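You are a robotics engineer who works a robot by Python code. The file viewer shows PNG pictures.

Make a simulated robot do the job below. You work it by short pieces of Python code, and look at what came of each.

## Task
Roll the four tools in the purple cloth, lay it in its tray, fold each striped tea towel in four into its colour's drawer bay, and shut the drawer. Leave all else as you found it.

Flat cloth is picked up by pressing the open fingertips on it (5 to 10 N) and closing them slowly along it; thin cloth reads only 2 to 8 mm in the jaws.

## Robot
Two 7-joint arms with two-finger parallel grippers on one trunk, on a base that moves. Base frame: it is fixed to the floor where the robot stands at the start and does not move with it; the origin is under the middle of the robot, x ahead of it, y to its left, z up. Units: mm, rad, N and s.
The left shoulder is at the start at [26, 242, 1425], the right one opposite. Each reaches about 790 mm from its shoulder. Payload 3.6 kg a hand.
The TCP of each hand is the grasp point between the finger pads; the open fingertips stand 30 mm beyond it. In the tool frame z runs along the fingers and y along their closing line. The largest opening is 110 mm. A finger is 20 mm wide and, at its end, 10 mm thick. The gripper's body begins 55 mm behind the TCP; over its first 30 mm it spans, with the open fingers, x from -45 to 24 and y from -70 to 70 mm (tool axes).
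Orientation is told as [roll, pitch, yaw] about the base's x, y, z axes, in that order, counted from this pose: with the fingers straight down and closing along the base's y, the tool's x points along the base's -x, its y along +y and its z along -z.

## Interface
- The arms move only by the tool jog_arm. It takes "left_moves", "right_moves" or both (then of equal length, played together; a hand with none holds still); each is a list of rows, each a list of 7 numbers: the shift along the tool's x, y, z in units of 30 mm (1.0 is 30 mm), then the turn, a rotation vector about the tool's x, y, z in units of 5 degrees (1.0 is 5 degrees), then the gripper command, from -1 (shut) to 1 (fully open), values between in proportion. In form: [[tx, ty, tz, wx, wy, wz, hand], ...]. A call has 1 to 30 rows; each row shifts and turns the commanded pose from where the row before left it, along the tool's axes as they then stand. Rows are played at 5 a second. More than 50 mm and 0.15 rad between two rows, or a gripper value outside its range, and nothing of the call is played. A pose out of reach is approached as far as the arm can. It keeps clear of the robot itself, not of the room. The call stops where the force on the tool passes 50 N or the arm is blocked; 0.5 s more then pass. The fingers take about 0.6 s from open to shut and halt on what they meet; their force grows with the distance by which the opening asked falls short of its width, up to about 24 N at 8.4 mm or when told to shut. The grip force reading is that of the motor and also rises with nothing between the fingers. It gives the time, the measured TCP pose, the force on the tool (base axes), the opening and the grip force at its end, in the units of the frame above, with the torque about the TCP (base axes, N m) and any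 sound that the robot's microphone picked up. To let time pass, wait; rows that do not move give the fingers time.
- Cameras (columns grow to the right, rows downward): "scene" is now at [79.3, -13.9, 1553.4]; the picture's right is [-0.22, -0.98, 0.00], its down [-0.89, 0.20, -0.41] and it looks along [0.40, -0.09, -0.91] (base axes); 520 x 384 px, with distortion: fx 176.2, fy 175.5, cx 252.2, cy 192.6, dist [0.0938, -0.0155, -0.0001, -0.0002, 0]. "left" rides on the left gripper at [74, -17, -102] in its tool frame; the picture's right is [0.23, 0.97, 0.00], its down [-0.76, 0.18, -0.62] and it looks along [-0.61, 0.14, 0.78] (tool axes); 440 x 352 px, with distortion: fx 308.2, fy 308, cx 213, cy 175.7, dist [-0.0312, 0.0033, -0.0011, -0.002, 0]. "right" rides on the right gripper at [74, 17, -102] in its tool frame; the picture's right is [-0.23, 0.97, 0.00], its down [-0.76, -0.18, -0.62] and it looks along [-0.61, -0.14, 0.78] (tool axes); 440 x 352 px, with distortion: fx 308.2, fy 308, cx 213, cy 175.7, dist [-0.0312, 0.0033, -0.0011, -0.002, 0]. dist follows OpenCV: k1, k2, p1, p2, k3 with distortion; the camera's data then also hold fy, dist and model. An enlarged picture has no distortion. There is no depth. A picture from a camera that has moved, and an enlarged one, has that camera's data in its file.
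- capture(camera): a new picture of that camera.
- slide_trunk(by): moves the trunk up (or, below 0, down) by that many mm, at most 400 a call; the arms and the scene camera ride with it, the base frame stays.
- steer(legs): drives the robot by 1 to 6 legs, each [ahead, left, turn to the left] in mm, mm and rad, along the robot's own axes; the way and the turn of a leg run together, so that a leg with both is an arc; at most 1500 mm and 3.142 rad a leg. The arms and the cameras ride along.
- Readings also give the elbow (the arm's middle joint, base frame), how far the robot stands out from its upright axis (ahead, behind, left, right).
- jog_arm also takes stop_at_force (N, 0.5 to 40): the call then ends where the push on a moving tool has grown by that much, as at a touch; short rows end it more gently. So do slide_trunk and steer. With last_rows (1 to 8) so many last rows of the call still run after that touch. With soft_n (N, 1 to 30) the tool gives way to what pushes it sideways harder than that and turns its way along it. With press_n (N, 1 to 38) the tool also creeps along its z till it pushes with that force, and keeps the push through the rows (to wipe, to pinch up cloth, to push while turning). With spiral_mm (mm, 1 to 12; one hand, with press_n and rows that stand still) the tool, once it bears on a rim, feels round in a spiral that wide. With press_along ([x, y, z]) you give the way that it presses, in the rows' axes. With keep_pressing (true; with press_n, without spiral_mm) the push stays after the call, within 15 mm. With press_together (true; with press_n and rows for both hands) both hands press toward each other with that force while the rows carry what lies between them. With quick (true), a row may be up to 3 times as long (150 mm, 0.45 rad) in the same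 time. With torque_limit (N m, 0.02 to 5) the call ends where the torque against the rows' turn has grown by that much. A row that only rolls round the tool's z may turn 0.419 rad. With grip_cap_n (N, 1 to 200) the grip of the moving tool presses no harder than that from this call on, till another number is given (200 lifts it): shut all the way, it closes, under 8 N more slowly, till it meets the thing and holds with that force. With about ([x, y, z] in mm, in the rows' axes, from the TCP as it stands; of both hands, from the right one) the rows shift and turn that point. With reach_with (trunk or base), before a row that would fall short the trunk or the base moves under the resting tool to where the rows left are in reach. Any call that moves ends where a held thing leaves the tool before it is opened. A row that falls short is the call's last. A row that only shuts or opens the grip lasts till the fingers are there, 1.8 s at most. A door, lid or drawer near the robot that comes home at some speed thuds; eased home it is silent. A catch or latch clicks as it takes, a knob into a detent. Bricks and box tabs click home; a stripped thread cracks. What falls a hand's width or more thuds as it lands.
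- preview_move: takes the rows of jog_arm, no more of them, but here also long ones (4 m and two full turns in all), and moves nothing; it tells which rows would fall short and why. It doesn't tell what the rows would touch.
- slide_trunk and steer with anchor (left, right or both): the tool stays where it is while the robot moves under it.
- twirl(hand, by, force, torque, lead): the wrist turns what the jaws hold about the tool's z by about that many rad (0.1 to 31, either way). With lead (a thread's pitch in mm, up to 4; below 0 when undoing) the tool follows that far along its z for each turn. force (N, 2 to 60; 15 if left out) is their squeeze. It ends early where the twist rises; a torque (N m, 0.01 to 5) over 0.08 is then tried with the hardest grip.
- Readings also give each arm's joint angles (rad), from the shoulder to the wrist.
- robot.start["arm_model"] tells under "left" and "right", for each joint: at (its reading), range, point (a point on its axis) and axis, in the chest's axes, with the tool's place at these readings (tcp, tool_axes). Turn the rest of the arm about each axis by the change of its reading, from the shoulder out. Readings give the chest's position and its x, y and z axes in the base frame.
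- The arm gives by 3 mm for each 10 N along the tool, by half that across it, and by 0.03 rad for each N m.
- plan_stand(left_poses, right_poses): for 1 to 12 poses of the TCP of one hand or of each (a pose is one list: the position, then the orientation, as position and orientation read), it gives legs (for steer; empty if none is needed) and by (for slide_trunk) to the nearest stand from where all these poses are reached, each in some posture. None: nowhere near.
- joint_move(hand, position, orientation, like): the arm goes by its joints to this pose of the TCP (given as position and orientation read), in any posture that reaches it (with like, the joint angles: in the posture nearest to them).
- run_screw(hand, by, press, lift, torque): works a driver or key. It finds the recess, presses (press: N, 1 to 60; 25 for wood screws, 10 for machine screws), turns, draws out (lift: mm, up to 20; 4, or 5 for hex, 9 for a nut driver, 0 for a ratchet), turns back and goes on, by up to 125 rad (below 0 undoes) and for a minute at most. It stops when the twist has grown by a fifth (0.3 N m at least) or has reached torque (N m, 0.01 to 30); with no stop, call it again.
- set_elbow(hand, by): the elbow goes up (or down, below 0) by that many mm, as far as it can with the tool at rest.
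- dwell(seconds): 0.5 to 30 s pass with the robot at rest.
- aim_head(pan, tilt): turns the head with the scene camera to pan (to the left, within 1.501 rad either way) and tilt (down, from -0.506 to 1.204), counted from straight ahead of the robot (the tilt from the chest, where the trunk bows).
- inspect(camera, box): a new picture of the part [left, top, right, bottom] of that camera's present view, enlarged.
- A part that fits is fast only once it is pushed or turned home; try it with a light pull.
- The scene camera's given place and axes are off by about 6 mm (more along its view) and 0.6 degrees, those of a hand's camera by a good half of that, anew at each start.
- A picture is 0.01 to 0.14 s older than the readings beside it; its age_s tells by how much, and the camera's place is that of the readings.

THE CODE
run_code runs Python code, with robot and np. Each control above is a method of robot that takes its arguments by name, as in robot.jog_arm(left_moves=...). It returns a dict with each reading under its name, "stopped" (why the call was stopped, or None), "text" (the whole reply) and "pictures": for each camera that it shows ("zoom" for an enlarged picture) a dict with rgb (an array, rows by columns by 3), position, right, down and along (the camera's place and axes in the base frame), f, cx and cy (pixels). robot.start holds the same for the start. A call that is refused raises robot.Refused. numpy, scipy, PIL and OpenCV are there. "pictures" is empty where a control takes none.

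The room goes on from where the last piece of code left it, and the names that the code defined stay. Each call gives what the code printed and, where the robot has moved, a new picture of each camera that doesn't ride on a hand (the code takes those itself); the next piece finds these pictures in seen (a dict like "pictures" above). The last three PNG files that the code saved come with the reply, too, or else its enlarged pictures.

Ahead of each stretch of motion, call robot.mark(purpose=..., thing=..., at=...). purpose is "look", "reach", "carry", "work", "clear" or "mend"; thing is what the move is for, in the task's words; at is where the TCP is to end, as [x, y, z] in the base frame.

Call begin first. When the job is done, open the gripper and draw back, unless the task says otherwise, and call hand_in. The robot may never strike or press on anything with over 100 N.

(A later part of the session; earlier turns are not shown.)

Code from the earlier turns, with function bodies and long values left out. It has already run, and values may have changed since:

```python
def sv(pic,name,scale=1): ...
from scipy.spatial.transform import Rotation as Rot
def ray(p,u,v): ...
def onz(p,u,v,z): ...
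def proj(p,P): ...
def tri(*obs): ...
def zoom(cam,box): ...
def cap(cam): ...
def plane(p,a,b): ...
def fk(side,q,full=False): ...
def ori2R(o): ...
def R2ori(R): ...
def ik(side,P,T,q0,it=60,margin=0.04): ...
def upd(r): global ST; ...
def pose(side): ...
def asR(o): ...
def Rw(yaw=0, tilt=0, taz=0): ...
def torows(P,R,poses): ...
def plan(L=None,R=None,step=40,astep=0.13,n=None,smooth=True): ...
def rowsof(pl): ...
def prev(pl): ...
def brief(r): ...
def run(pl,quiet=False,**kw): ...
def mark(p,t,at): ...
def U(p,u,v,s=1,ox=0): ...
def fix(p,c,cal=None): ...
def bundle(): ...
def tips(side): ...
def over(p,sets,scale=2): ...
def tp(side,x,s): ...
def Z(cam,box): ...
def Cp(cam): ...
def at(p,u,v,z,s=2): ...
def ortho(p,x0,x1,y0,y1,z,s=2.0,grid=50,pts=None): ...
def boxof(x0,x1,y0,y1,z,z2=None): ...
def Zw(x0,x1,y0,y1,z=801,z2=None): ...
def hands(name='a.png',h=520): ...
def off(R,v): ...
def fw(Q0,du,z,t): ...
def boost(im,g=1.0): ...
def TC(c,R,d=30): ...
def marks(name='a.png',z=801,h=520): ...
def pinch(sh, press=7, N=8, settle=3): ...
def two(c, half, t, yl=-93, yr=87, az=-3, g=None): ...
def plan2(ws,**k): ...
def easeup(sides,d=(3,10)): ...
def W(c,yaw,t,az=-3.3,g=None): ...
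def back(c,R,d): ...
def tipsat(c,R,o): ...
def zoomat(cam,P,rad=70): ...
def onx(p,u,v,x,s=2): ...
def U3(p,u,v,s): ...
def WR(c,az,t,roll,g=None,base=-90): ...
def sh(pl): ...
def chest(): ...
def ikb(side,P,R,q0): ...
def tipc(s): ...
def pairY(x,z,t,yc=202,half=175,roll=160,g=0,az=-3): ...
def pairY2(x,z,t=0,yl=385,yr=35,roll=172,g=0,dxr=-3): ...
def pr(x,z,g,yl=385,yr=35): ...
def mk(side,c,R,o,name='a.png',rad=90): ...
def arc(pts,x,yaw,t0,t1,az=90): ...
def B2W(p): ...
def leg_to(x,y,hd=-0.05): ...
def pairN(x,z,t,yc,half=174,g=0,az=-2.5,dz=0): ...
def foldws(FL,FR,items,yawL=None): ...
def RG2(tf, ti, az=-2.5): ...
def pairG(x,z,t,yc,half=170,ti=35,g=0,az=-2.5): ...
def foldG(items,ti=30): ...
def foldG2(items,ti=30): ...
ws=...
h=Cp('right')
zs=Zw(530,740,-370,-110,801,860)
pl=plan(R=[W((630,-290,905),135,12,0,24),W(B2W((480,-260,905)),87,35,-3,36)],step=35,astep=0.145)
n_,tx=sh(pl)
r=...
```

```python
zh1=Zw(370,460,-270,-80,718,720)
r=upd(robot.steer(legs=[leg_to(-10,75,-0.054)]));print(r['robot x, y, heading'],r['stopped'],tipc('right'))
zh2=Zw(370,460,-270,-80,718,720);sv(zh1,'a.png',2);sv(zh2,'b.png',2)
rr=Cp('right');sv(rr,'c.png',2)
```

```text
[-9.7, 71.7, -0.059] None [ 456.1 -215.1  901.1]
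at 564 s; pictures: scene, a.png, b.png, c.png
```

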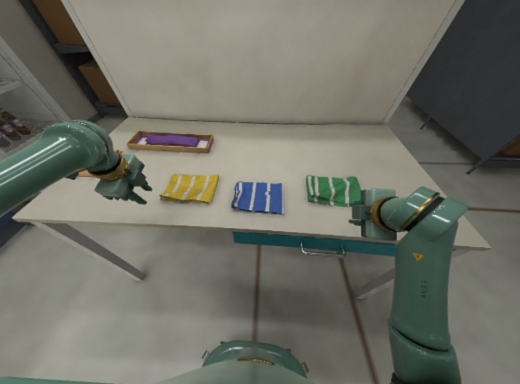

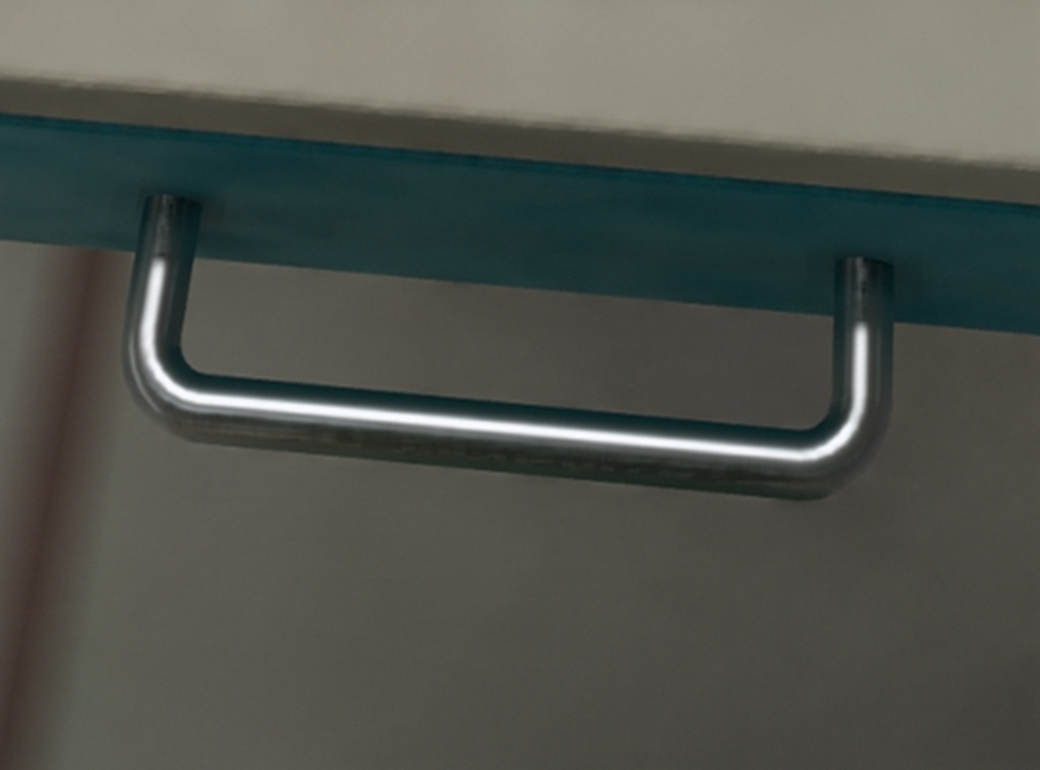

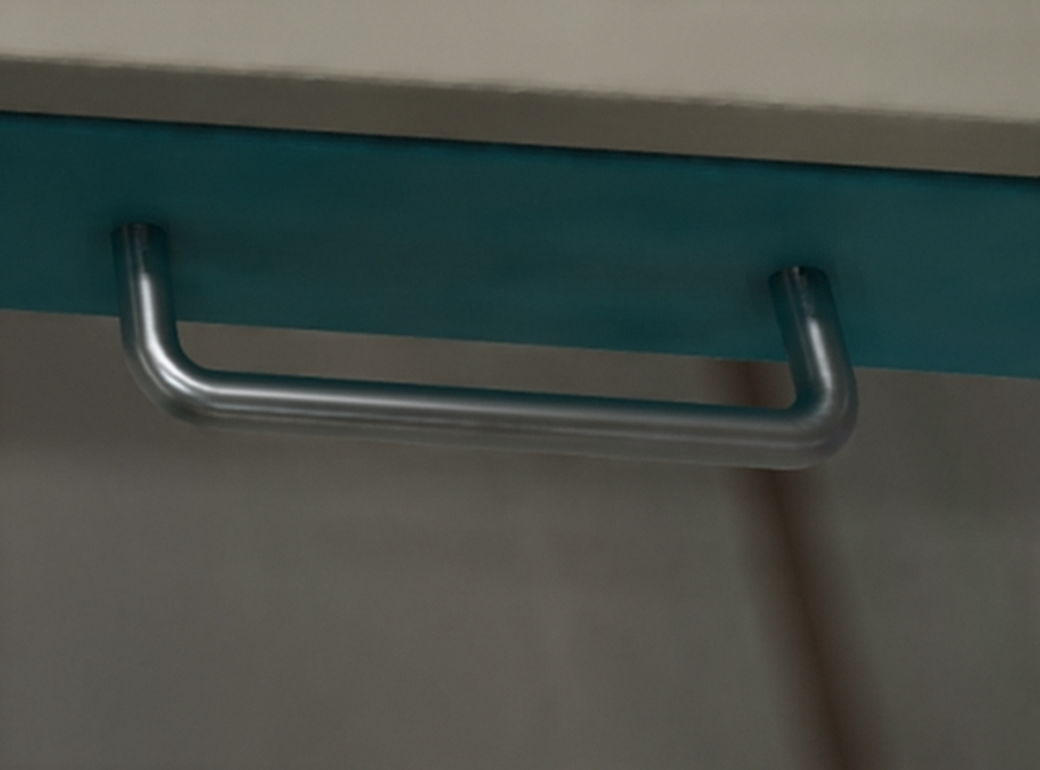

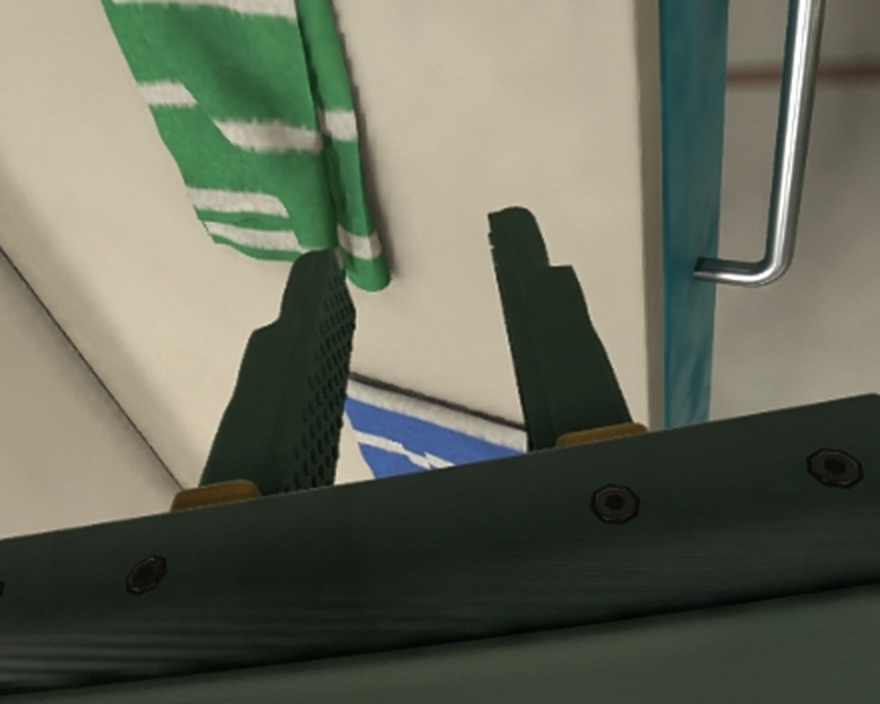

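```python
fL=tri(U(zh1,173,203,2),U(zh2,138,238,2),U(rr,697,266,2));fR=tri(U(zh1,865,266,2),U(zh2,798,281,2));print(fL,fR)
zf_=(fL[0][2]+fR[0][2])/2
print([at(zh1,u,v,zf_) for u,v in [(250,412),(520,437),(780,462)]],[at(zh2,u,v,zf_) for u,v in [(250,401),(500,420),(750,437)]])
print('bar dia',np.linalg.norm(at(zh1,520,402,zf_)-at(zh1,517,472,zf_)))
print('drawer front', at(zh2,500,143,770),at(zh2,500,343,665))
TUd=np.array([np.cos(np.radians(-3.1)),np.sin(np.radians(-3.1)),0])
Hb=np.array([398,-171,718.]);RH=Rw(87,52,-3.1)
cH=Hb+RH[:,2]*14
print(sh(plan(R=[W((390,-195,840),87,45,-3,36),(TC(back(cH,RH,50),RH),RH,36),(TC(cH,RH),RH,36),(TC(cH-TUd*130,RH),RH,0),(TC(cH-TUd*260,RH),RH,0)],step=30)))
```

```text
(array([ 444.2, -102.3,  719.2]), [1.8, 1.4, 2.4]) (array([ 434.4, -242. ,  723. ]), [0.3, 0.3])
[array([ 405.3, -121.3,  721.1]), array([ 402.6, -174.2,  721.1]), array([ 400. , -224.6,  721.1])] [array([ 406. , -120.4,  721.1]), array([ 402.9, -171.9,  721.1]), array([ 400.3, -223. ,  721.1])]
bar dia 11.986355815854436
drawer front [ 441.2 -166.7  770. ] [ 444.1 -197.6  665. ]
(20, 'every row is in reach')
at 564 s; pictures: scene
```

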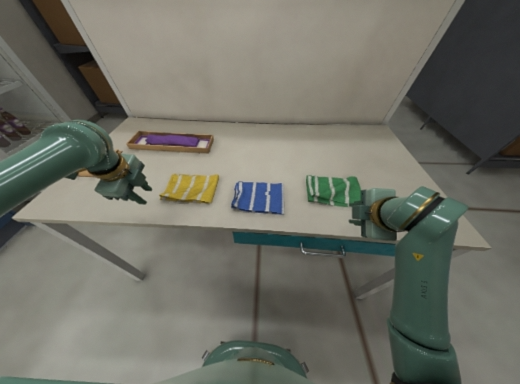

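```python
Hb=np.array([403,-172,720.5]);RH=Rw(87,52,-3.1);cH=Hb+RH[:,2]*14
pl=plan(R=[W((385,-195,845),87,45,-3,34),(TC(back(cH,RH,55),RH),RH,32),(TC(cH,RH),RH,32)],step=[35,30,14])
n_,tx=sh(pl);print(n_,tx)
mark('reach','drawer handle',TC(cH,RH))
r=run(pl)
rr=Cp('right');sv(rr,'a.png',2)
```

```text
11 every row is in reach
left [490.4 398.6 943.9] [ 12.3   0.7 -94. ] F [0.9 0.6 0. ] open 34.3 gf 0.0 elb [ 212.3  561.7 1085.2] q [0.81, 1.04, -0.68, 1.9, 1.71, -1.95, -0.33]
right [ 391.1 -171.9  731. ] [-52.    0.1  86.8] F [-0.4  0.5 -0.2] open 32.1 gf 0.0 elb [ -37.9 -211.9  902.7] q [-0.22, 0.15, -0.2, 1.85, 2.7, 0.71, 1.81]
t 566.6 stopped None ["right joints allow a turn about the tool's z of: [1.571, -6.283]"] chest [37.9, 67.6, 1205.8]
at 567 s; pictures: scene, a.png
```

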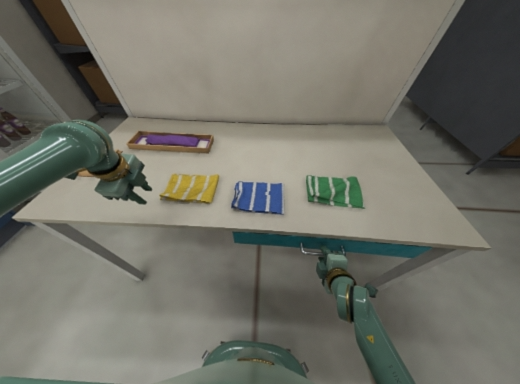

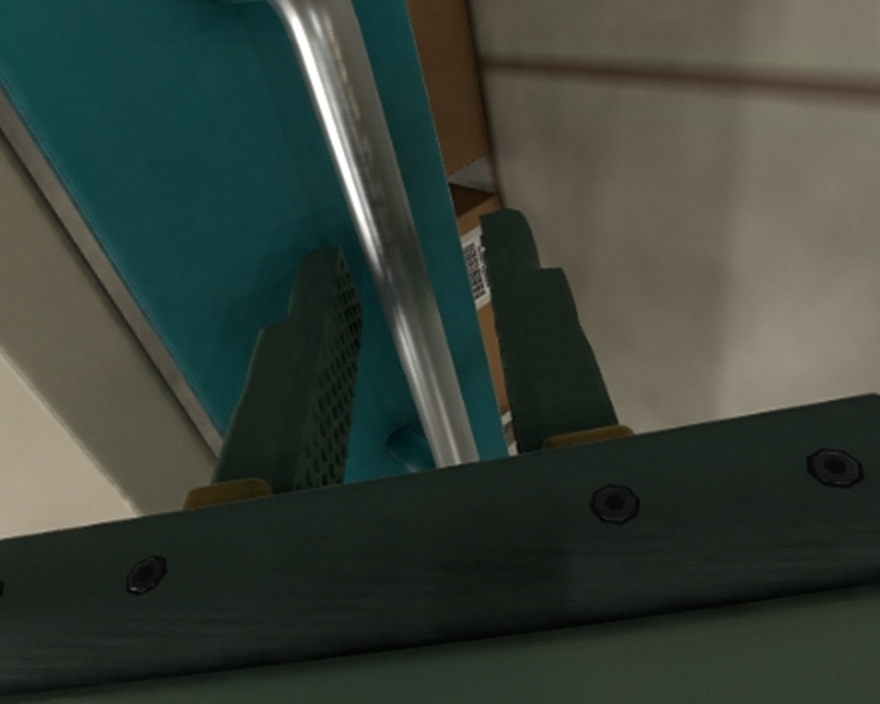

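```python
cH2=cH-RH[:,1]*1.5
r=run(plan(R=[(TC(cH2,RH),RH,0)],n=[4],smooth=False),quiet=True);print(r['right_opening'],r['right_gripper_force'],r['right_ft_force'])
P0=pose('right')[0]
mark('work','drawer (pull open)',P0-TUd*200)
r=run(plan(R=[(P0-TUd*12,RH,0),(P0-TUd*188,RH,0),(P0-TUd*200,RH,0)],step=[6,18,6],smooth=False),soft_n=6)
zd=Zw(220,480,-520,170,665,780);sv(zd,'a.png',2)
```

```text
12.0 24.5 [2.7, -0.6, 5.7]
left [490.6 398.5 943.9] [ 12.3   0.7 -94. ] F [0.1 0.6 0.8] open 34.3 gf 0.1 elb [ 212.3  561.7 1085.2] q [0.81, 1.04, -0.68, 1.9, 1.71, -1.95, -0.33]
right [ 191.7 -160.7  732.5] [-52.1   0.2  87.1] F [ 4.2 -1.2  1.1] open 12.0 gf 24.1 elb [-200.9 -163.5 1006.7] q [-0.85, 0.03, -0.09, 2.08, 2.6, 0.24, 1.97]
t 571.3 stopped None ["right joints allow a turn about the tool's z of: [1.222, -5.934]"] chest [38.2, 67.6, 1205.9]
at 571 s; pictures: scene, a.png
```

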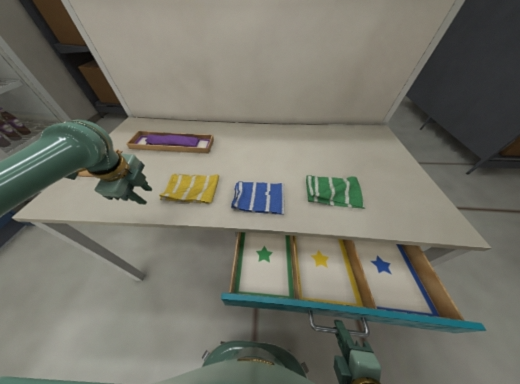

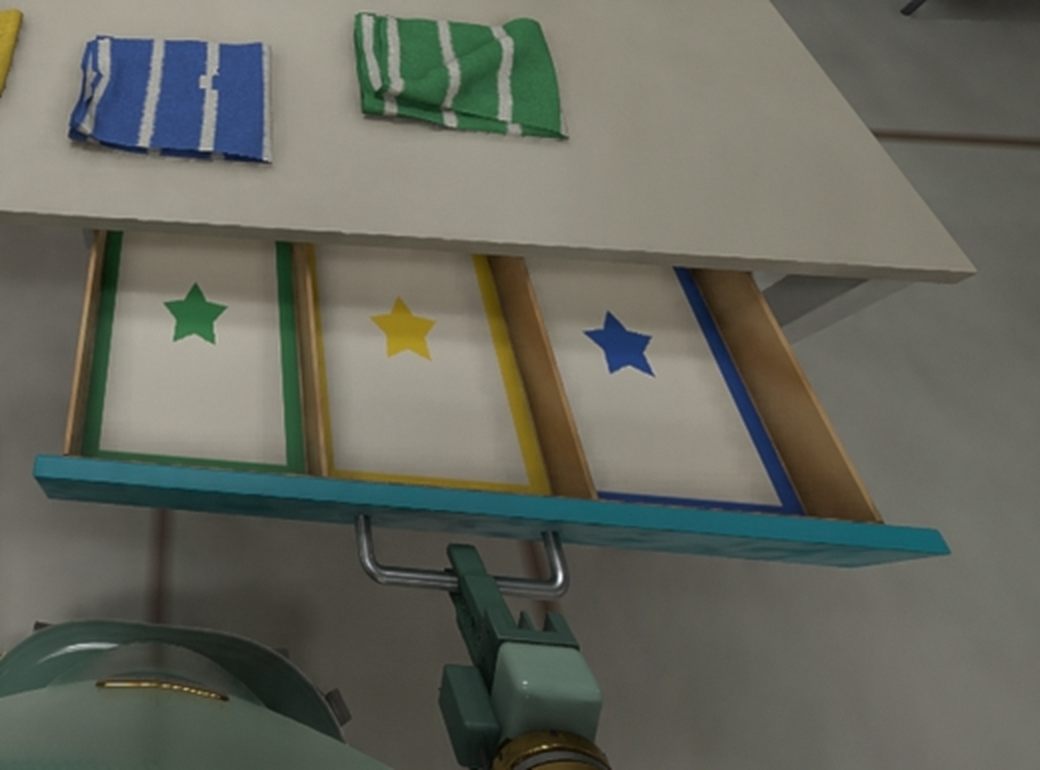

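```python
for zf in (672,682):
    print(zf,'stars',[np.round(at(zd,u,v,zf)[:2]) for u,v in [(195,316),(402,331),(620,345)]],'green border',[np.round(at(zd,u,v,zf)[:2]) for u,v in [(83,450),(304,468),(293,243),(108,233)]],'blue R',np.round(at(zd,804,513,zf)[:2]),np.round(at(zd,693,269,zf)[:2]),'yellow R',np.round(at(zd,551,490,zf)[:2]))
print('front top',[np.round(at(zd,u,v,770)[:2]) for u,v in [(37,455),(33,475),(940,530),(950,552)]])
for zt_ in (740,755): print(zt_,'wall tops',[np.round(at(zd,u,v,zt_)[:2]) for u,v in [(68,453),(325,474),(595,497),(880,520),(100,232),(311,245),(526,258),(751,272)]])
for D in (260,280,300):
    print(D,sh(plan(R=[(P0-TUd*D,RH,0)],step=18)))
```

```text
672 stars [array([415.,  30.]), array([ 405., -172.]), array([ 395., -379.])] green border [array([293., 132.]), array([283., -61.]), array([497., -76.]), array([505., 123.])] blue R [ 259. -473.] [ 476. -489.] yellow R [ 271. -269.]
682 stars [array([411.,  31.]), array([ 401., -169.]), array([ 392., -373.])] green border [array([291., 131.]), array([281., -59.]), array([492., -74.]), array([500., 122.])] blue R [ 258. -464.] [ 471. -480.] yellow R [ 270. -264.]
front top [array([268., 156.]), array([255., 157.]), array([ 235., -482.]), array([ 222., -479.])]
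740 wall tops [array([276., 137.]), array([266., -64.]), array([ 255., -266.]), array([ 245., -471.]), array([470., 125.]), array([460., -79.]), array([ 451., -280.]), array([ 441., -484.])]
755 wall tops [array([273., 135.]), array([263., -61.]), array([ 253., -258.]), array([ 243., -458.]), array([462., 124.]), array([452., -75.]), array([ 443., -272.]), array([ 433., -470.])]
260 (4, 'every row is in reach')
280 (5, 'every row is in reach')
300 (6, 'every row is in reach')
at 571 s; pictures: scene
```

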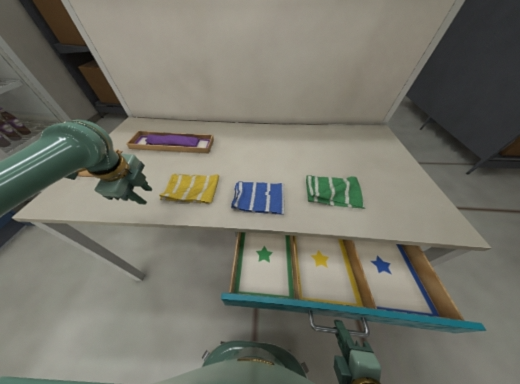

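```python
mark('work','drawer (pull open)',P0-TUd*295)
r=run(plan(R=[(P0-TUd*295,RH,0)],step=8,smooth=False),stop_at_force=10)
print('open by',(P0-pose('right')[0])@TUd)
zd=Zw(120,480,-520,170,665,780);sv(zd,'a.png',2)
```

```text
left [490.6 398.  943.9] [ 12.3   0.7 -94. ] F [-0.1  0.  -0.5] open 34.3 gf 0.1 elb [ 212.3  561.7 1085.2] q [0.81, 1.04, -0.68, 1.9, 1.71, -1.95, -0.33]
right [  98.6 -155.1  734.1] [-51.6   0.2  87. ] F [ 3.6 -6.7 -2.3] open 12.0 gf 24.1 elb [-236.4 -122.2 1073.7] q [-1.1, -0.12, 0.01, 2.04, 2.47, -0.14, 2.2]
t 575.5 stopped None ["right joints allow a turn about the tool's z of: [1.047, -1.047]"] chest [37.5, 66.7, 1207.0]
open by 293.46605662348884
at 576 s; pictures: scene, a.png
```

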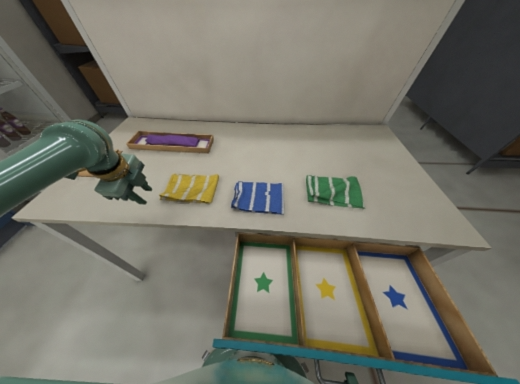

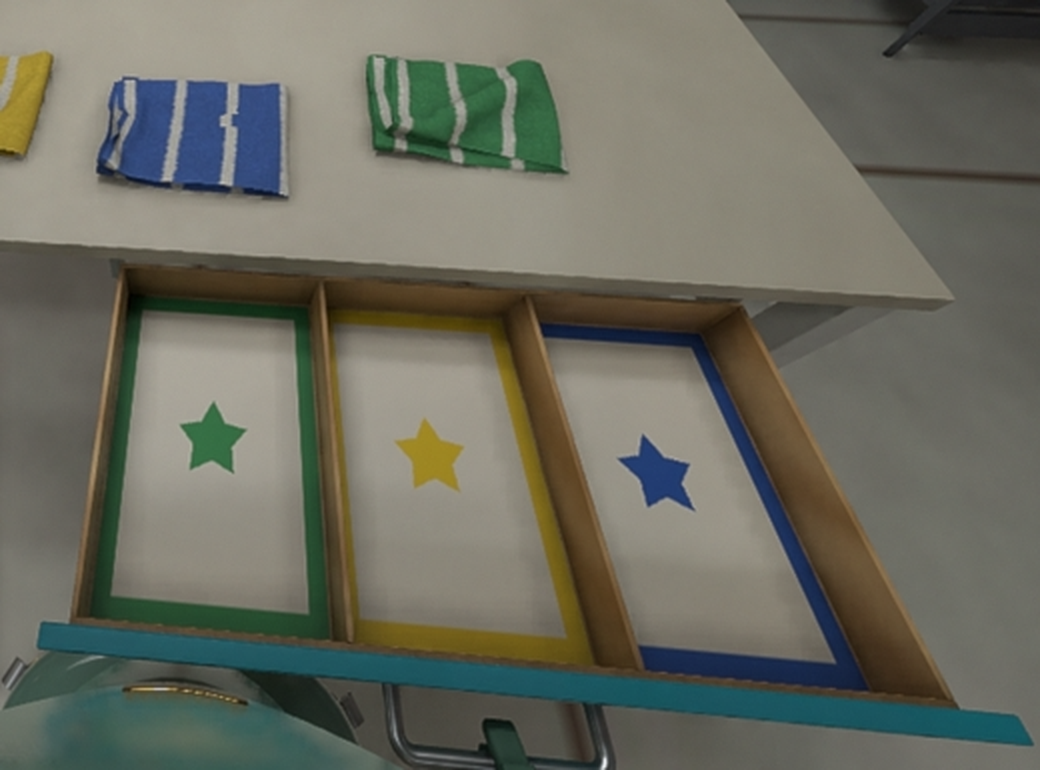

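```python
for zf in (662,672,682):
    print(zf,'stars',[np.round(at(zd,u,v,zf)[:2],1) for u,v in [(213,440),(430,457),(657,474)]],'green',[np.round(at(zd,u,v,zf)[:2]) for u,v in [(90,614),(330,637),(308,308),(130,296)]],'yellow',[np.round(at(zd,u,v,zf)[:2]) for u,v in [(592,663),(502,320)]],'blue',[np.round(at(zd,u,v,zf)[:2]) for u,v in [(868,688),(700,334)]])
for zt_ in (730,740,750): print(zt_,'wall tops',[np.round(at(zd,u,v,zt_)[:2]) for u,v in [(75,619),(350,640),(640,668),(953,703),(124,267),(321,282),(530,295),(742,306)]])
print('front top',[np.round(at(zd,u,v,770)[:2]) for u,v in [(41,622),(37,649),(1017,713),(1033,744)]])
zy5=Zw(530,740,190,450,801,840);ortho(zy5,530,740,190,450,808,2.4).save('a.png')
zb5=Zw(490,700,-90,170,801,840);ortho(zb5,490,700,-90,170,808,2.4).save('b.png')
```

```text
662 stars [array([321.9,  34.9]), array([ 311.3, -172. ]), array([ 301.4, -380.8])] green [array([185., 140.]), array([175., -58.]), array([459., -73.]), array([469., 126.])] yellow [array([ 164., -266.]), array([ 449., -283.])] blue [array([ 154., -475.]), array([ 438., -490.])]
672 stars [array([319.4,  35.4]), array([ 309. , -168.5]), array([ 299.2, -374.2])] green [array([185., 139.]), array([175., -57.]), array([455., -71.]), array([465., 125.])] yellow [array([ 164., -261.]), array([ 445., -278.])] blue [array([ 154., -467.]), array([ 434., -481.])]
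682 stars [array([316.8,  35.8]), array([ 306.6, -165. ]), array([ 296.9, -367.6])] green [array([184., 138.]), array([174., -55.]), array([450., -69.]), array([460., 124.])] yellow [array([ 163., -256.]), array([ 441., -272.])] blue [array([ 154., -459.]), array([ 429., -473.])]
730 wall tops [array([179., 143.]), array([171., -60.]), array([ 161., -266.]), array([ 147., -474.]), array([470., 128.]), array([457., -75.]), array([ 446., -284.]), array([ 439., -490.])]
740 wall tops [array([178., 142.]), array([171., -58.]), array([ 160., -260.]), array([ 147., -465.]), array([464., 127.]), array([452., -73.]), array([ 442., -278.]), array([ 434., -481.])]
750 wall tops [array([178., 141.]), array([171., -56.]), array([ 160., -255.]), array([ 147., -457.]), array([459., 126.]), array([446., -71.]), array([ 437., -273.]), array([ 429., -472.])]
front top [array([175., 162.]), array([160., 162.]), array([ 143., -476.]), array([ 129., -474.])]
at 576 s; pictures: a.png, b.png
```

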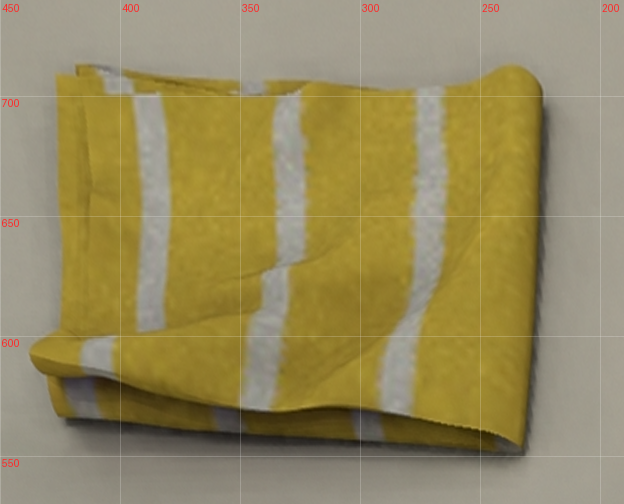

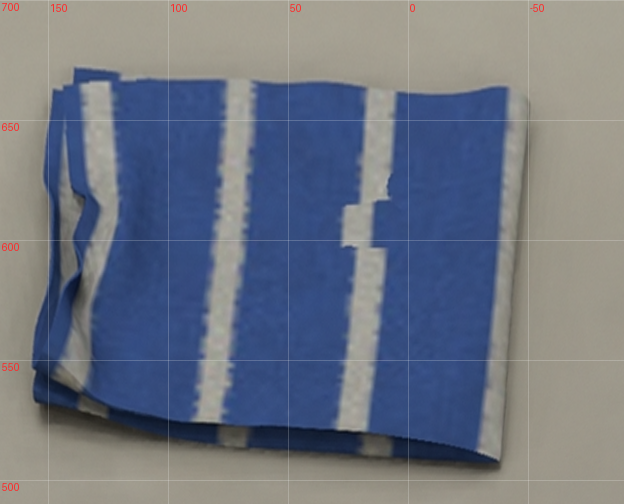

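```python
TVd=np.array([-TUd[1],TUd[0],0])
BAY={'green':np.array([318,35.5,677.]),'yellow':np.array([308,-167,677.]),'blue':np.array([298,-371,677.])}
def bay(c,u,h,v=0): return BAY[c]+TUd*u+TVd*v+[0,0,h]
cNow=tipc('right')
Rp=Rw(175.5,9,85.5);cP=np.array([585,-28.,804.5])
appr=[(TC(cNow,RH),RH,30),(TC(back(cNow,RH,40),RH),RH,32),W((130,-175,830),87,45,-3,34),W((330,-140,890),115,25,0,38),W((530,-60,875),160,8,50,40),(TC(cP+[0,0,42],Rp),Rp,40)]
print(sh(plan(R=appr,step=40,astep=0.14)))
rest=[(TC(cP,Rp),Rp,40),W((580,0,900),175,5,60,0),W((540,-60,1010),160,15,0,0),W(bay('blue',120,260),87,15,-3,0),W(bay('blue',115,190),87,10,-3,0),W(bay('blue',0,100),87,5,-3,0),W(bay('blue',-90,25),87,0,-3,0),W(bay('blue',-115,20),87,0,-3,0),W(bay('blue',-110,130),87,0,-3,0)]
print(sh(plan(R=appr+rest,step=80,astep=0.15)))
```

```text
(19, "right hand would fall short: row 2, 3, 4, 5 (row 2: the arm would meet the robot's body; short by 16.0 mm and 0.0 rad; other posture ok)")
(39, "right hand would fall short: row 2, 3, 4, 5, 6, 7, 8, 9, 10, 11 (row 2: the arm would meet the robot's body; short by 18.0 mm and 0.0 rad; other posture ok)")
at 576 s; pictures: scene
```

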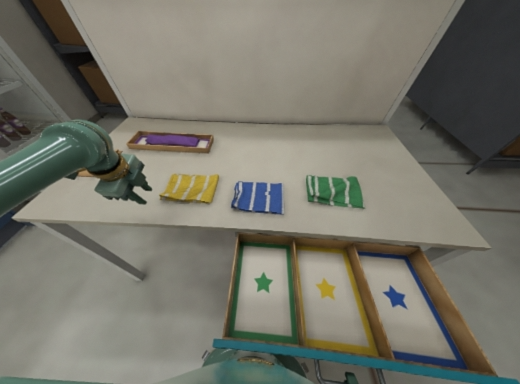

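```python
for dy,db in ((25,26),(35,26),(35,34)):
    c1=back(cNow,RH,db)-TVd*dy
    appr=[(TC(cNow-TVd*4,RH),RH,32),(TC(c1,RH),RH,34),W(c1+[12,-25,60],87,46,-3,34),W((170,-230,850),92,38,-3,36),W((350,-170,890),118,22,0,38),W((530,-60,875),160,8,50,40),(TC(cP+[0,0,42],Rp),Rp,40)]
    print(dy,db,sh(plan(R=appr,step=40,astep=0.14,smooth=False)))
print(sh(plan(R=appr+rest,step=80,astep=0.15)))
```

```text
25 26 (21, "right hand would fall short: row 3, 4, 5, 6, 7, 8, 9, 10, 11, 12, 13, 17, 18, 19 (row 3: the arm would meet the robot's body; short by 27.0 mm and 0.035 rad; other posture ok)")
35 26 (22, 'right hand would fall short: row 4, 5, 6, 7, 8, 9, 10, 11, 12, 13, 14, 15, 16, 20 (row 4: joint 1, 7 at its end; short by 20.0 mm and 0.035 rad; other posture ok)')
35 34 (22, "right hand would fall short: row 4, 5, 6, 7, 8, 9, 10, 11, 12, 13, 14, 15, 16, 20 (row 4: the arm would meet the robot's body; short by 30.0 mm and 0.052 rad; other posture ok)")
(40, "right hand would fall short: row 2, 3, 4, 5, 6, 7, 8, 9, 10 (row 2: the arm would meet the robot's body; short by 5.0 mm and 0.0 rad; other posture ok)")
at 576 s; pictures: scene
```

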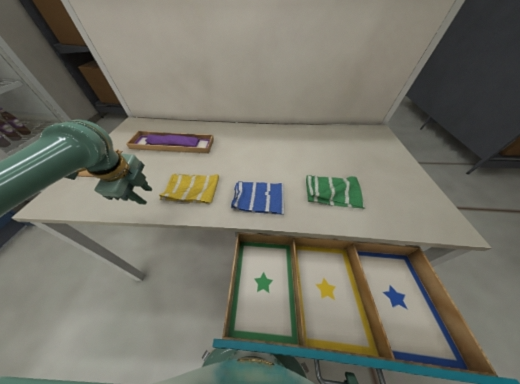

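```python
barNow=cNow-RH[:,2]*14
R22=Rw(87,20,-3.1)
appr=[(TC(cNow,RH),RH,28),(TC(barNow+R22[:,2]*6,R22),R22,28),W(barNow+[-8,-15,70],87,15,-3,30),W((170,-215,850),92,14,-3,34),W((350,-170,890),122,12,0,38),W((530,-60,875),160,8,50,40),(TC(cP+[0,0,42],Rp),Rp,40)]
print(sh(plan(R=appr,step=[40,40,25,35,40,40,35],astep=0.14)))
print(sh(plan(R=appr+rest,step=80,astep=0.15)))
```

```text
(26, 'right hand would fall short: row 7, 8, 9, 10, 11, 12, 13, 14, 15, 16, 17 (row 7: joint 4 at its end; short by 4.0 mm and 0.0 rad; other posture ok)')
(42, 'right hand would fall short: row 5, 6, 7, 8, 9, 10, 11, 12 (row 5: joint 4 at its end; short by 77.0 mm and 0.087 rad; other posture ok)')
at 576 s; pictures: scene
```

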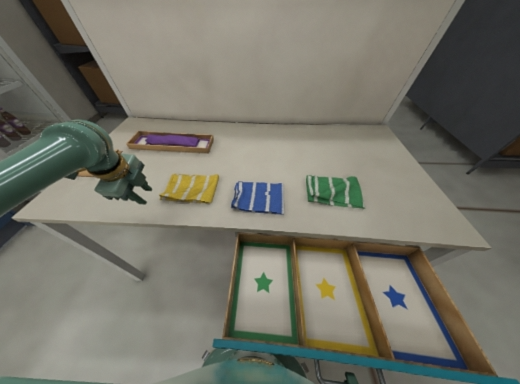

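```python
R32=Rw(87,32,-3.1)
for yo in (-300,-350):
    appr=[(TC(cNow,RH),RH,30),(TC(barNow-R32[:,2]*16-TVd*15,R32),R32,32),W((95,-240,752),87,30,-3,32),W((105,yo,795),87,28,-3,32),W((220,yo+20,830),92,24,-3,34),W((380,-190,880),122,14,0,38),W((530,-60,875),160,8,50,40),(TC(cP+[0,0,42],Rp),Rp,40)]
    pl=plan(R=appr,step=[40,30,35,35,40,40,40,35],astep=0.14)
    n_,tx=sh(pl);print(yo,n_,tx)
    if 'every' in tx: break
print(sh(plan(R=appr+rest,step=80,astep=0.15)))
```

```text
-300 27 right hand would fall short: row 9, 10, 12, 13, 14, 15, 16, 17, 18, 19, 20, 21, 23, 24, 25, 26, 27 (row 9: joint 1, 7 at its end; short by 23.0 mm and 0.017 rad; other posture ok)
-350 29 right hand would fall short: row 8, 9, 10, 11, 14, 15, 16, 17, 18, 19, 20, 21, 22, 24, 25, 26, 27, 28, 29 (row 8: joint 1, 7 at its end; short by 5.0 mm and 0.0 rad; other posture ok)
(43, 'right hand would fall short: row 5, 6, 7, 8, 9, 10, 11, 12, 13, 14, 15, 16, 17, 18, 19, 20, 21, 22, 23, 24, 25, 26, 27, 28, 29, 30 (row 5: joint 1, 7 at its end; short by 80.0 mm and 0.017 rad; other posture ok)')
at 576 s; pictures: scene
```

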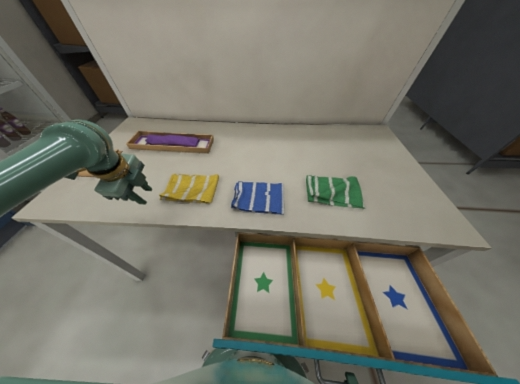

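```python
ok=None
for t_,yo in ((20,-290),(20,-340),(12,-300),(12,-350)):
    R22=Rw(87,t_,-3.1)
    appr=[(TC(cNow,RH),RH,28),(TC(barNow+R22[:,2]*6,R22),R22,28),(TC(barNow-R22[:,2]*20-TVd*10,R22),R22,30),W((98,yo+40,752),87,t_,-3,32),W((105,yo,795),87,t_,-3,32),W((230,yo,815),92,t_,-3,34),W((380,-200,870),122,12,0,38),W((530,-60,875),160,8,50,40),(TC(cP+[0,0,42],Rp),Rp,40)]
    pl=plan(R=appr,step=[40,30,30,40,40,40,45,45,35],astep=0.14)
    n_,tx=sh(pl);print(t_,yo,n_,tx)
    if 'every' in tx: ok=pl;break
print(sh(plan(R=appr+rest,step=80,astep=0.15)))
```

```text
20 -290 28 right hand would fall short: row 11, 12, 13, 15, 16, 17, 18, 19, 20, 21, 22, 23, 24, 25, 26, 27, 28 (row 11: joint 1, 4, 7 at its end; short by 27.0 mm and 0.0 rad; other posture ok)
20 -340 29 right hand would fall short: row 10, 11, 12, 16, 17, 18, 19, 20, 21, 22, 23, 24, 25, 26, 27, 28, 29 (row 10: joint 1, 7 at its end; short by 16.0 mm and 0.0 rad; other posture ok)
12 -300 29 right hand would fall short: row 11, 12, 13, 15, 16, 17, 18, 19, 20, 21, 22, 23, 24, 25, 26, 27, 28 (row 11: joint 1, 4 at its end; short by 9.0 mm and 0.0 rad; other posture ok)
12 -350 30 right hand would fall short: row 14, 15, 16, 17, 19, 20, 21, 22, 23, 24, 25, 26, 27, 28, 29 (row 14: joint 5, 7 at its end; short by 27.0 mm and 0.0 rad; other posture ok)
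(46, 'right hand would fall short: row 8, 9, 10, 11, 12, 13, 14, 15, 16, 17, 18, 19, 20, 21, 22, 23, 24, 25, 26, 27, 28, 29, 30 (row 8: joint 5, 7 at its end; short by 112.0 mm and 0.052 rad; other posture ok)')
at 576 s; pictures: scene
```

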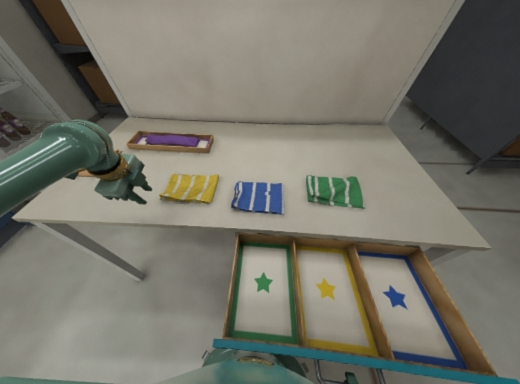

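```python
import itertools
res=[]
for t1,t2,dy in itertools.product((20,30),(24,32,40),(-10,-50,-90)):
    R22=Rw(87,t1,-3.1)
    appr=[(TC(cNow,RH),RH,28),(TC(barNow+R22[:,2]*4,R22),R22,28),W(barNow+[-4,dy*0.35,26],87,(t1+t2)/2,-3,26),W(barNow+[12,dy*0.8,68],87,t2,-3,22),W((180,-156+dy,792),87,t2,-3,24),W((300,-156+dy,800),95,t2-5,-3,34),W((400,-160,865),122,16,0,38),W((530,-60,875),160,8,50,40),(TC(cP+[0,0,42],Rp),Rp,40)]
    pl=plan(R=appr,step=[40,30,30,30,35,45,45,50,40],astep=0.145,smooth=False)
    n_,tx=sh(pl);print(t1,t2,dy,n_,tx[:150])
    if 'every' in tx: res.append((appr,pl))
```

```text
20 24 -10 25 right hand would fall short: row 8, 9 (row 8: joint 4 at its end; short by 12.0 mm and 0.0 rad; other posture ok)
20 24 -50 25 right hand would fall short: row 8, 9 (row 8: joint 4 at its end; short by 14.0 mm and 0.0 rad; other posture ok)
20 24 -90 25 right hand would fall short: row 8, 9 (row 8: joint 4 at its end; short by 16.0 mm and 0.0 rad; other posture ok)
20 32 -10 24 right hand would fall short: row 8 (row 8: joint 4 at its end; short by 19.0 mm and 0.035 rad; other posture ok)
20 32 -50 25 right hand would fall short: row 9 (row 9: joint 4 at its end; short by 22.0 mm and 0.052 rad; other posture ok)
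20 32 -90 25 right hand would fall short: row 9, 14, 15, 16, 17, 18, 19, 20, 21, 22, 23, 24, 25 (row 9: joint 1, 4 at its end; short by 21.0 mm and 0.035 rad; othe
20 40 -10 25 right hand would fall short: row 12 (row 12: joint 4 at its end; short by 21.0 mm and 0.035 rad; other posture ok)
20 40 -50 25 every row is in reach
20 40 -90 25 right hand would fall short: row 15, 16, 17, 18, 19, 20, 21, 22, 23, 24, 25 (row 15: joint 3, 5 at its end; short by 5.0 mm and 0.017 rad; other postu
30 24 -10 24 right hand would fall short: row 7, 8, 9 (row 7: joint 4 at its end; short by 6.0 mm and 0.0 rad; other posture ok)
30 24 -50 24 right hand would fall short: row 7, 8 (row 7: joint 4 at its end; short by 7.0 mm and 0.0 rad; other posture ok)
30 24 -90 25 right hand would fall short: row 8, 9 (row 8: joint 4 at its end; short by 17.0 mm and 0.017 rad; other posture ok)
30 32 -10 24 right hand would fall short: row 8, 9, 11 (row 8: joint 4 at its end; short by 15.0 mm and 0.0 rad; other posture ok)
30 32 -50 24 right hand would fall short: row 8, 9 (row 8: joint 1, 4 at its end; short by 16.0 mm and 0.0 rad; other posture ok)
30 32 -90 25 right hand would fall short: row 9, 15, 16, 17, 18, 19, 20, 21, 22, 23, 24, 25 (row 9: joint 1, 4 at its end; short by 15.0 mm and 0.0 rad; other post
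30 40 -10 23 right hand would fall short: row 10 (row 10: joint 4 at its end; short by 21.0 mm and 0.035 rad; other posture ok)
30 40 -50 24 every row is in reach
30 40 -90 24 right hand would fall short: row 14, 15, 16, 17, 18, 19, 20, 21, 22, 23, 24 (row 14: joint 3, 5 at its end; short by 5.0 mm and 0.017 rad; other postu
at 576 s; pictures: scene
```

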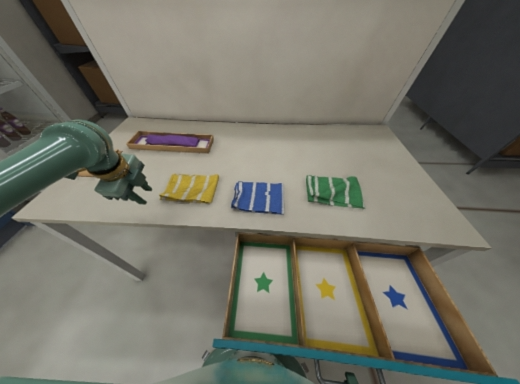

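```python
t1,t2,dy=30,40,-50;R22=Rw(87,t1,-3.1)
appr=[(TC(cNow,RH),RH,28),(TC(barNow+R22[:,2]*4,R22),R22,28),W(barNow+[-4,dy*0.35,26],87,(t1+t2)/2,-3,26),W(barNow+[12,dy*0.8,70],87,t2,-3,16)]
pl=plan(R=appr,step=[40,30,30,30],astep=0.145,smooth=False,n=[2,0,0,0])
n_,tx=sh(pl);print(n_,tx)
if 'every' in tx:
    mark('clear','drawer handle',pl['right'][-1][0])
    r=run(pl);print(tipc('right'))
    appr2=[W((180,-206,795),87,t2,-3,18),W((300,-206,805),95,t2-5,-3,34),W((400,-160,865),122,16,0,38),W((530,-60,875),160,8,50,40),(TC(cP+[0,0,42],Rp),Rp,40)]
    pl=plan(R=appr2,step=[30,45,45,50,40],astep=0.145,smooth=False);print(sh(pl))
    rr=Cp('right');sv(rr,'a.png',2)
```

```text
9 every row is in reach
left [490.3 398.6 943.9] [ 12.3   0.7 -94. ] F [-0.4 -0.3 -0.5] open 34.3 gf 0.0 elb [ 212.3  561.7 1085.2] q [0.81, 1.04, -0.68, 1.9, 1.71, -1.95, -0.33]
right [ 102.4 -194.8  816.8] [-39.9  -0.7  87.1] F [0.8 0.  0.2] open 16.7 gf 0.1 elb [-176.7 -380.8 1116.8] q [-1.16, 0.8, -0.35, 2.49, 1.97, 0.93, 2.7]
t 578.7 stopped None ["right joints allow a turn about the tool's z of: [0.175, -5.76]"] chest [38.4, 67.4, 1207.0]
[ 121.6 -195.5  793.8]
(16, 'right hand would fall short: row 3, 4, 5, 6, 7, 8, 9, 10, 11, 12, 13, 14 (row 3: joint 4 at its end; short by 41.0 mm and 0.052 rad; other posture ok)')
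at 579 s; pictures: scene, a.png
```

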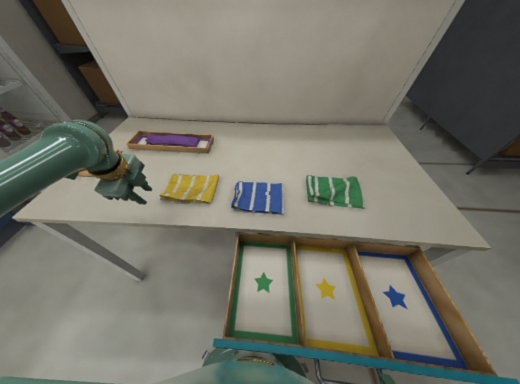

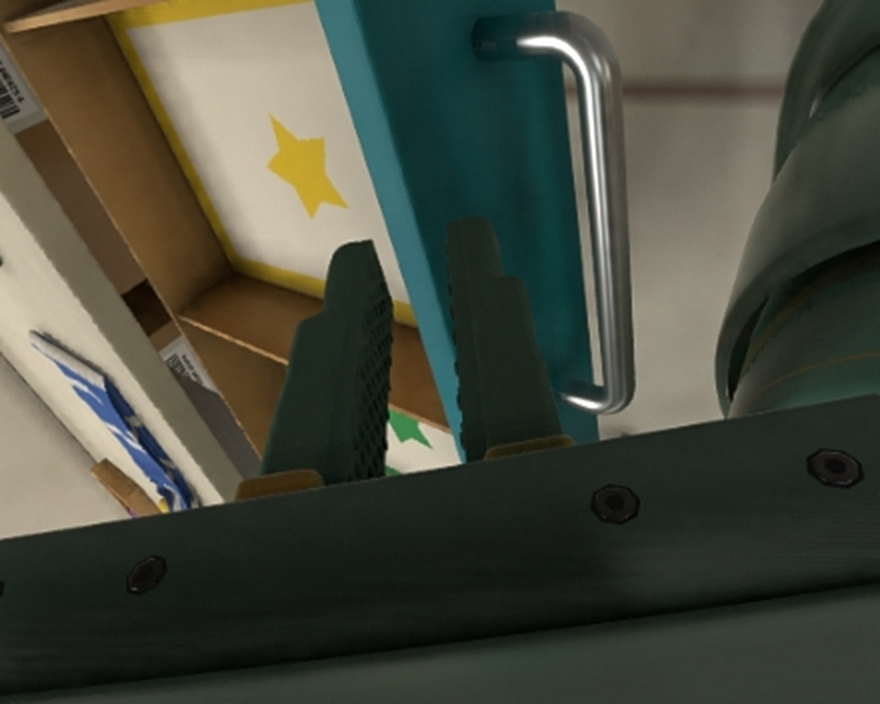

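```python
res=[]
for t2,yy,zz_ in itertools.product((46,52),(-210,-235),(794,)):
    appr2=[W((185,yy,zz_),87,t2,-3,18),W((310,yy,803),92,t2-2,-3,30),W((415,-175,865),118,22,0,38),W((530,-60,875),160,8,50,40),(TC(cP+[0,0,42],Rp),Rp,40)]
    pl=plan(R=appr2,step=[30,42,42,48,40],astep=0.14,smooth=False);n_,tx=sh(pl);print(t2,yy,n_,tx[:160])
    if 'every' in tx: res.append((appr2,pl))
if res: print(sh(plan(R=res[0][0]+rest,step=70,astep=0.15)))
```

```text
46 -210 20 every row is in reach
46 -235 20 every row is in reach
52 -210 20 every row is in reach
52 -235 20 every row is in reach
(39, 'every row is in reach')
at 579 s; pictures: scene
```

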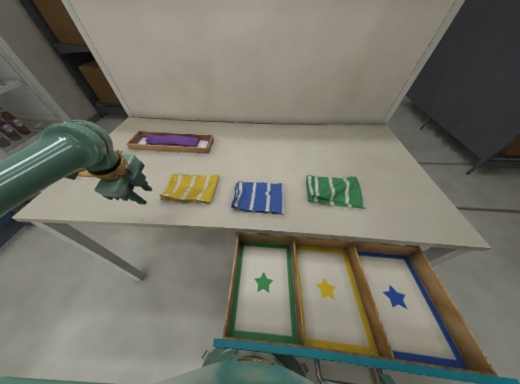

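```python
cY=np.array([632,243.,804.5])
for yw in (-3.5,-183.5):
  for tf in (0,5,10):
    RY=Rot.from_rotvec(np.array([0,-1,0])*np.radians(tf)).as_matrix()@Rw(yw,9,86.5)
    print(yw,tf,np.round(RY[:,2],2),sh(plan(L=[W((570,310,890),(yw-94)/2,10,40,38),(TC(cY+[0,0,42],RY),RY,40),(TC(cY-[0,0,4],RY),RY,40)],step=40,astep=0.14))[1][:170])
```

```text
-3.5 0 [ 0.   0.2 -1. ] every row is in reach
-3.5 5 [ 0.1  0.2 -1. ] every row is in reach
-3.5 10 [ 0.2  0.2 -1. ] every row is in reach
-183.5 0 [ 0.   0.2 -1. ] every row is in reach
-183.5 5 [ 0.1  0.2 -1. ] every row is in reach
-183.5 10 [ 0.2  0.2 -1. ] every row is in reach
at 579 s; pictures: scene
```

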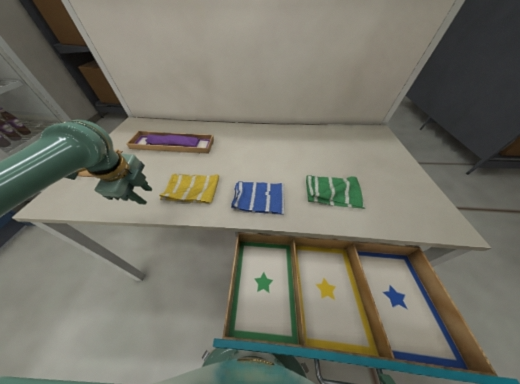

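```python
appr2,pl=res[0]
pl=plan(R=appr2,step=[30,42,42,48,40],astep=0.14,smooth=False)
mark('reach','blue striped tea towel (folded edge)',TC(cP,Rp))
r=run(pl)
h=mk('right',cP,Rp,40)
```

```text
left [490.8 398.7 943.5] [ 12.3   0.7 -94. ] F [ 0.2 -0.1 -0.3] open 34.3 gf 0.1 elb [ 212.3  561.7 1085.2] q [0.81, 1.04, -0.68, 1.9, 1.71, -1.95, -0.33]
right [584.5 -33.1 874.8] [ -8.8  -0.2 175.4] F [ 0.1 -1.3  0.2] open 39.7 gf 0.1 elb [ 306.7 -144.4 1034.5] q [1.04, -0.11, -0.38, 0.88, 2.79, 2.12, -0.31]
t 583.5 stopped None ["right joints allow a turn about the tool's z of: [3.491, -2.618]"] chest [37.4, 68.9, 1206.3]
at 584 s; pictures: scene, a.png
```

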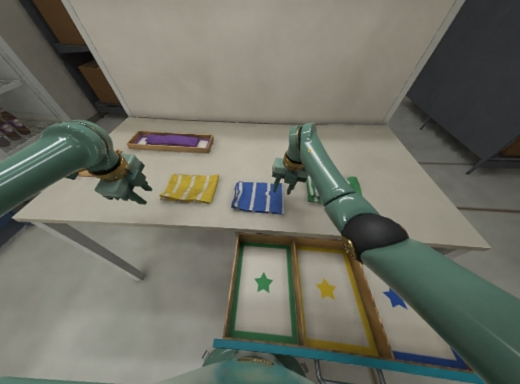

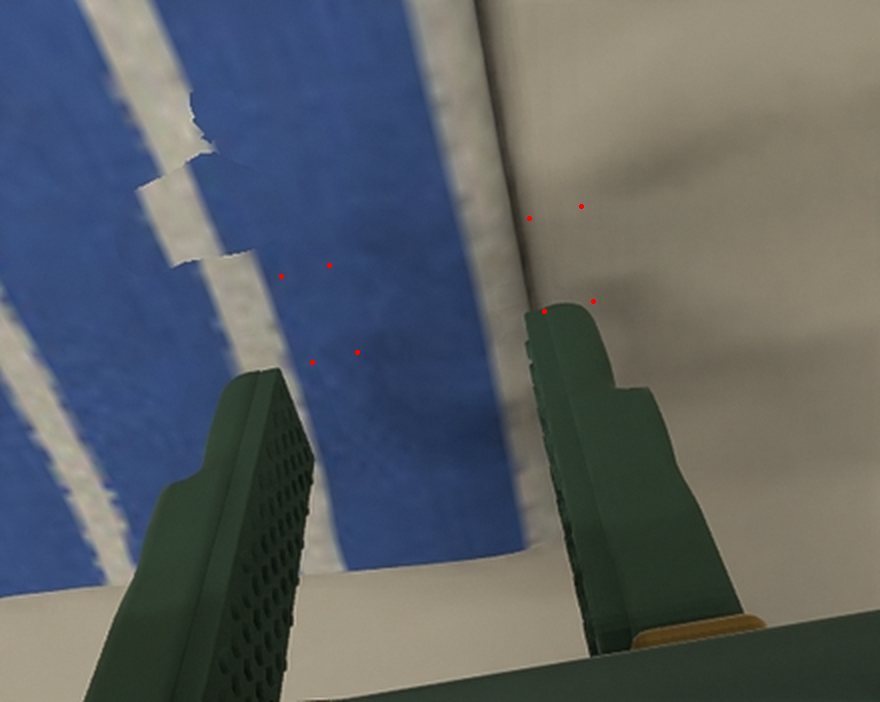

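```python
r=run(plan(R=[(TC(cP+[0,-2,2.5],Rp),Rp,40)],step=14),quiet=True)
mark('work','blue striped tea towel (pinch the folded edge)',TC(cP+[0,16,0],Rp))
r=pinch({'right':-17},press=6.5)
r=easeup(['right'],(3,20))
h=zoomat('right',tipc('right'),100);sv(h,'a.png',2)
zs=Zw(490,690,-90,170,801,840);sv(zs,'b.png',2)
```

```text
left [490.8 399.9 944.1] [ 12.3   0.7 -94. ] F [ 0.4 -0.6  0.7] open 34.3 gf 0.1 elb [ 212.3  561.7 1085.2] q [0.81, 1.04, -0.68, 1.9, 1.71, -1.95, -0.33]
right [587.1 -16.6 832.1] [ -8.9   0.5 175.2] F [ 0.2 -2.1  5.9] open 5.4 gf 3.4 elb [ 298.3 -109.1 1038.9] q [1.02, -0.26, -0.1, 0.69, 2.6, 1.89, -0.32]
t 587.3 stopped None ["right joints allow a turn about the tool's z of: [3.316, -2.793]"] chest [37.2, 67.7, 1207.1]
left [491.7 399.8 943.2] [ 12.3   0.7 -94. ] F [-1.3 -0.6  0.2] open 34.3 gf 0.0 elb [ 212.3  561.7 1085.2] q [0.81, 1.04, -0.68, 1.9, 1.71, -1.95, -0.33]
right [586.3 -16.1 848.7] [ -8.9   0.3 175.2] F [-0.3  0.3  0.8] open 3.1 gf 23.9 elb [ 299.4 -106.  1039.2] q [1.02, -0.25, -0.13, 0.76, 2.57, 1.99, -0.35]
t 589.3 stopped None ["right joints allow a turn about the tool's z of: [3.491, -2.793]"] chest [38.3, 67.6, 1206.6]
at 589 s; pictures: scene, a.png, b.png
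```

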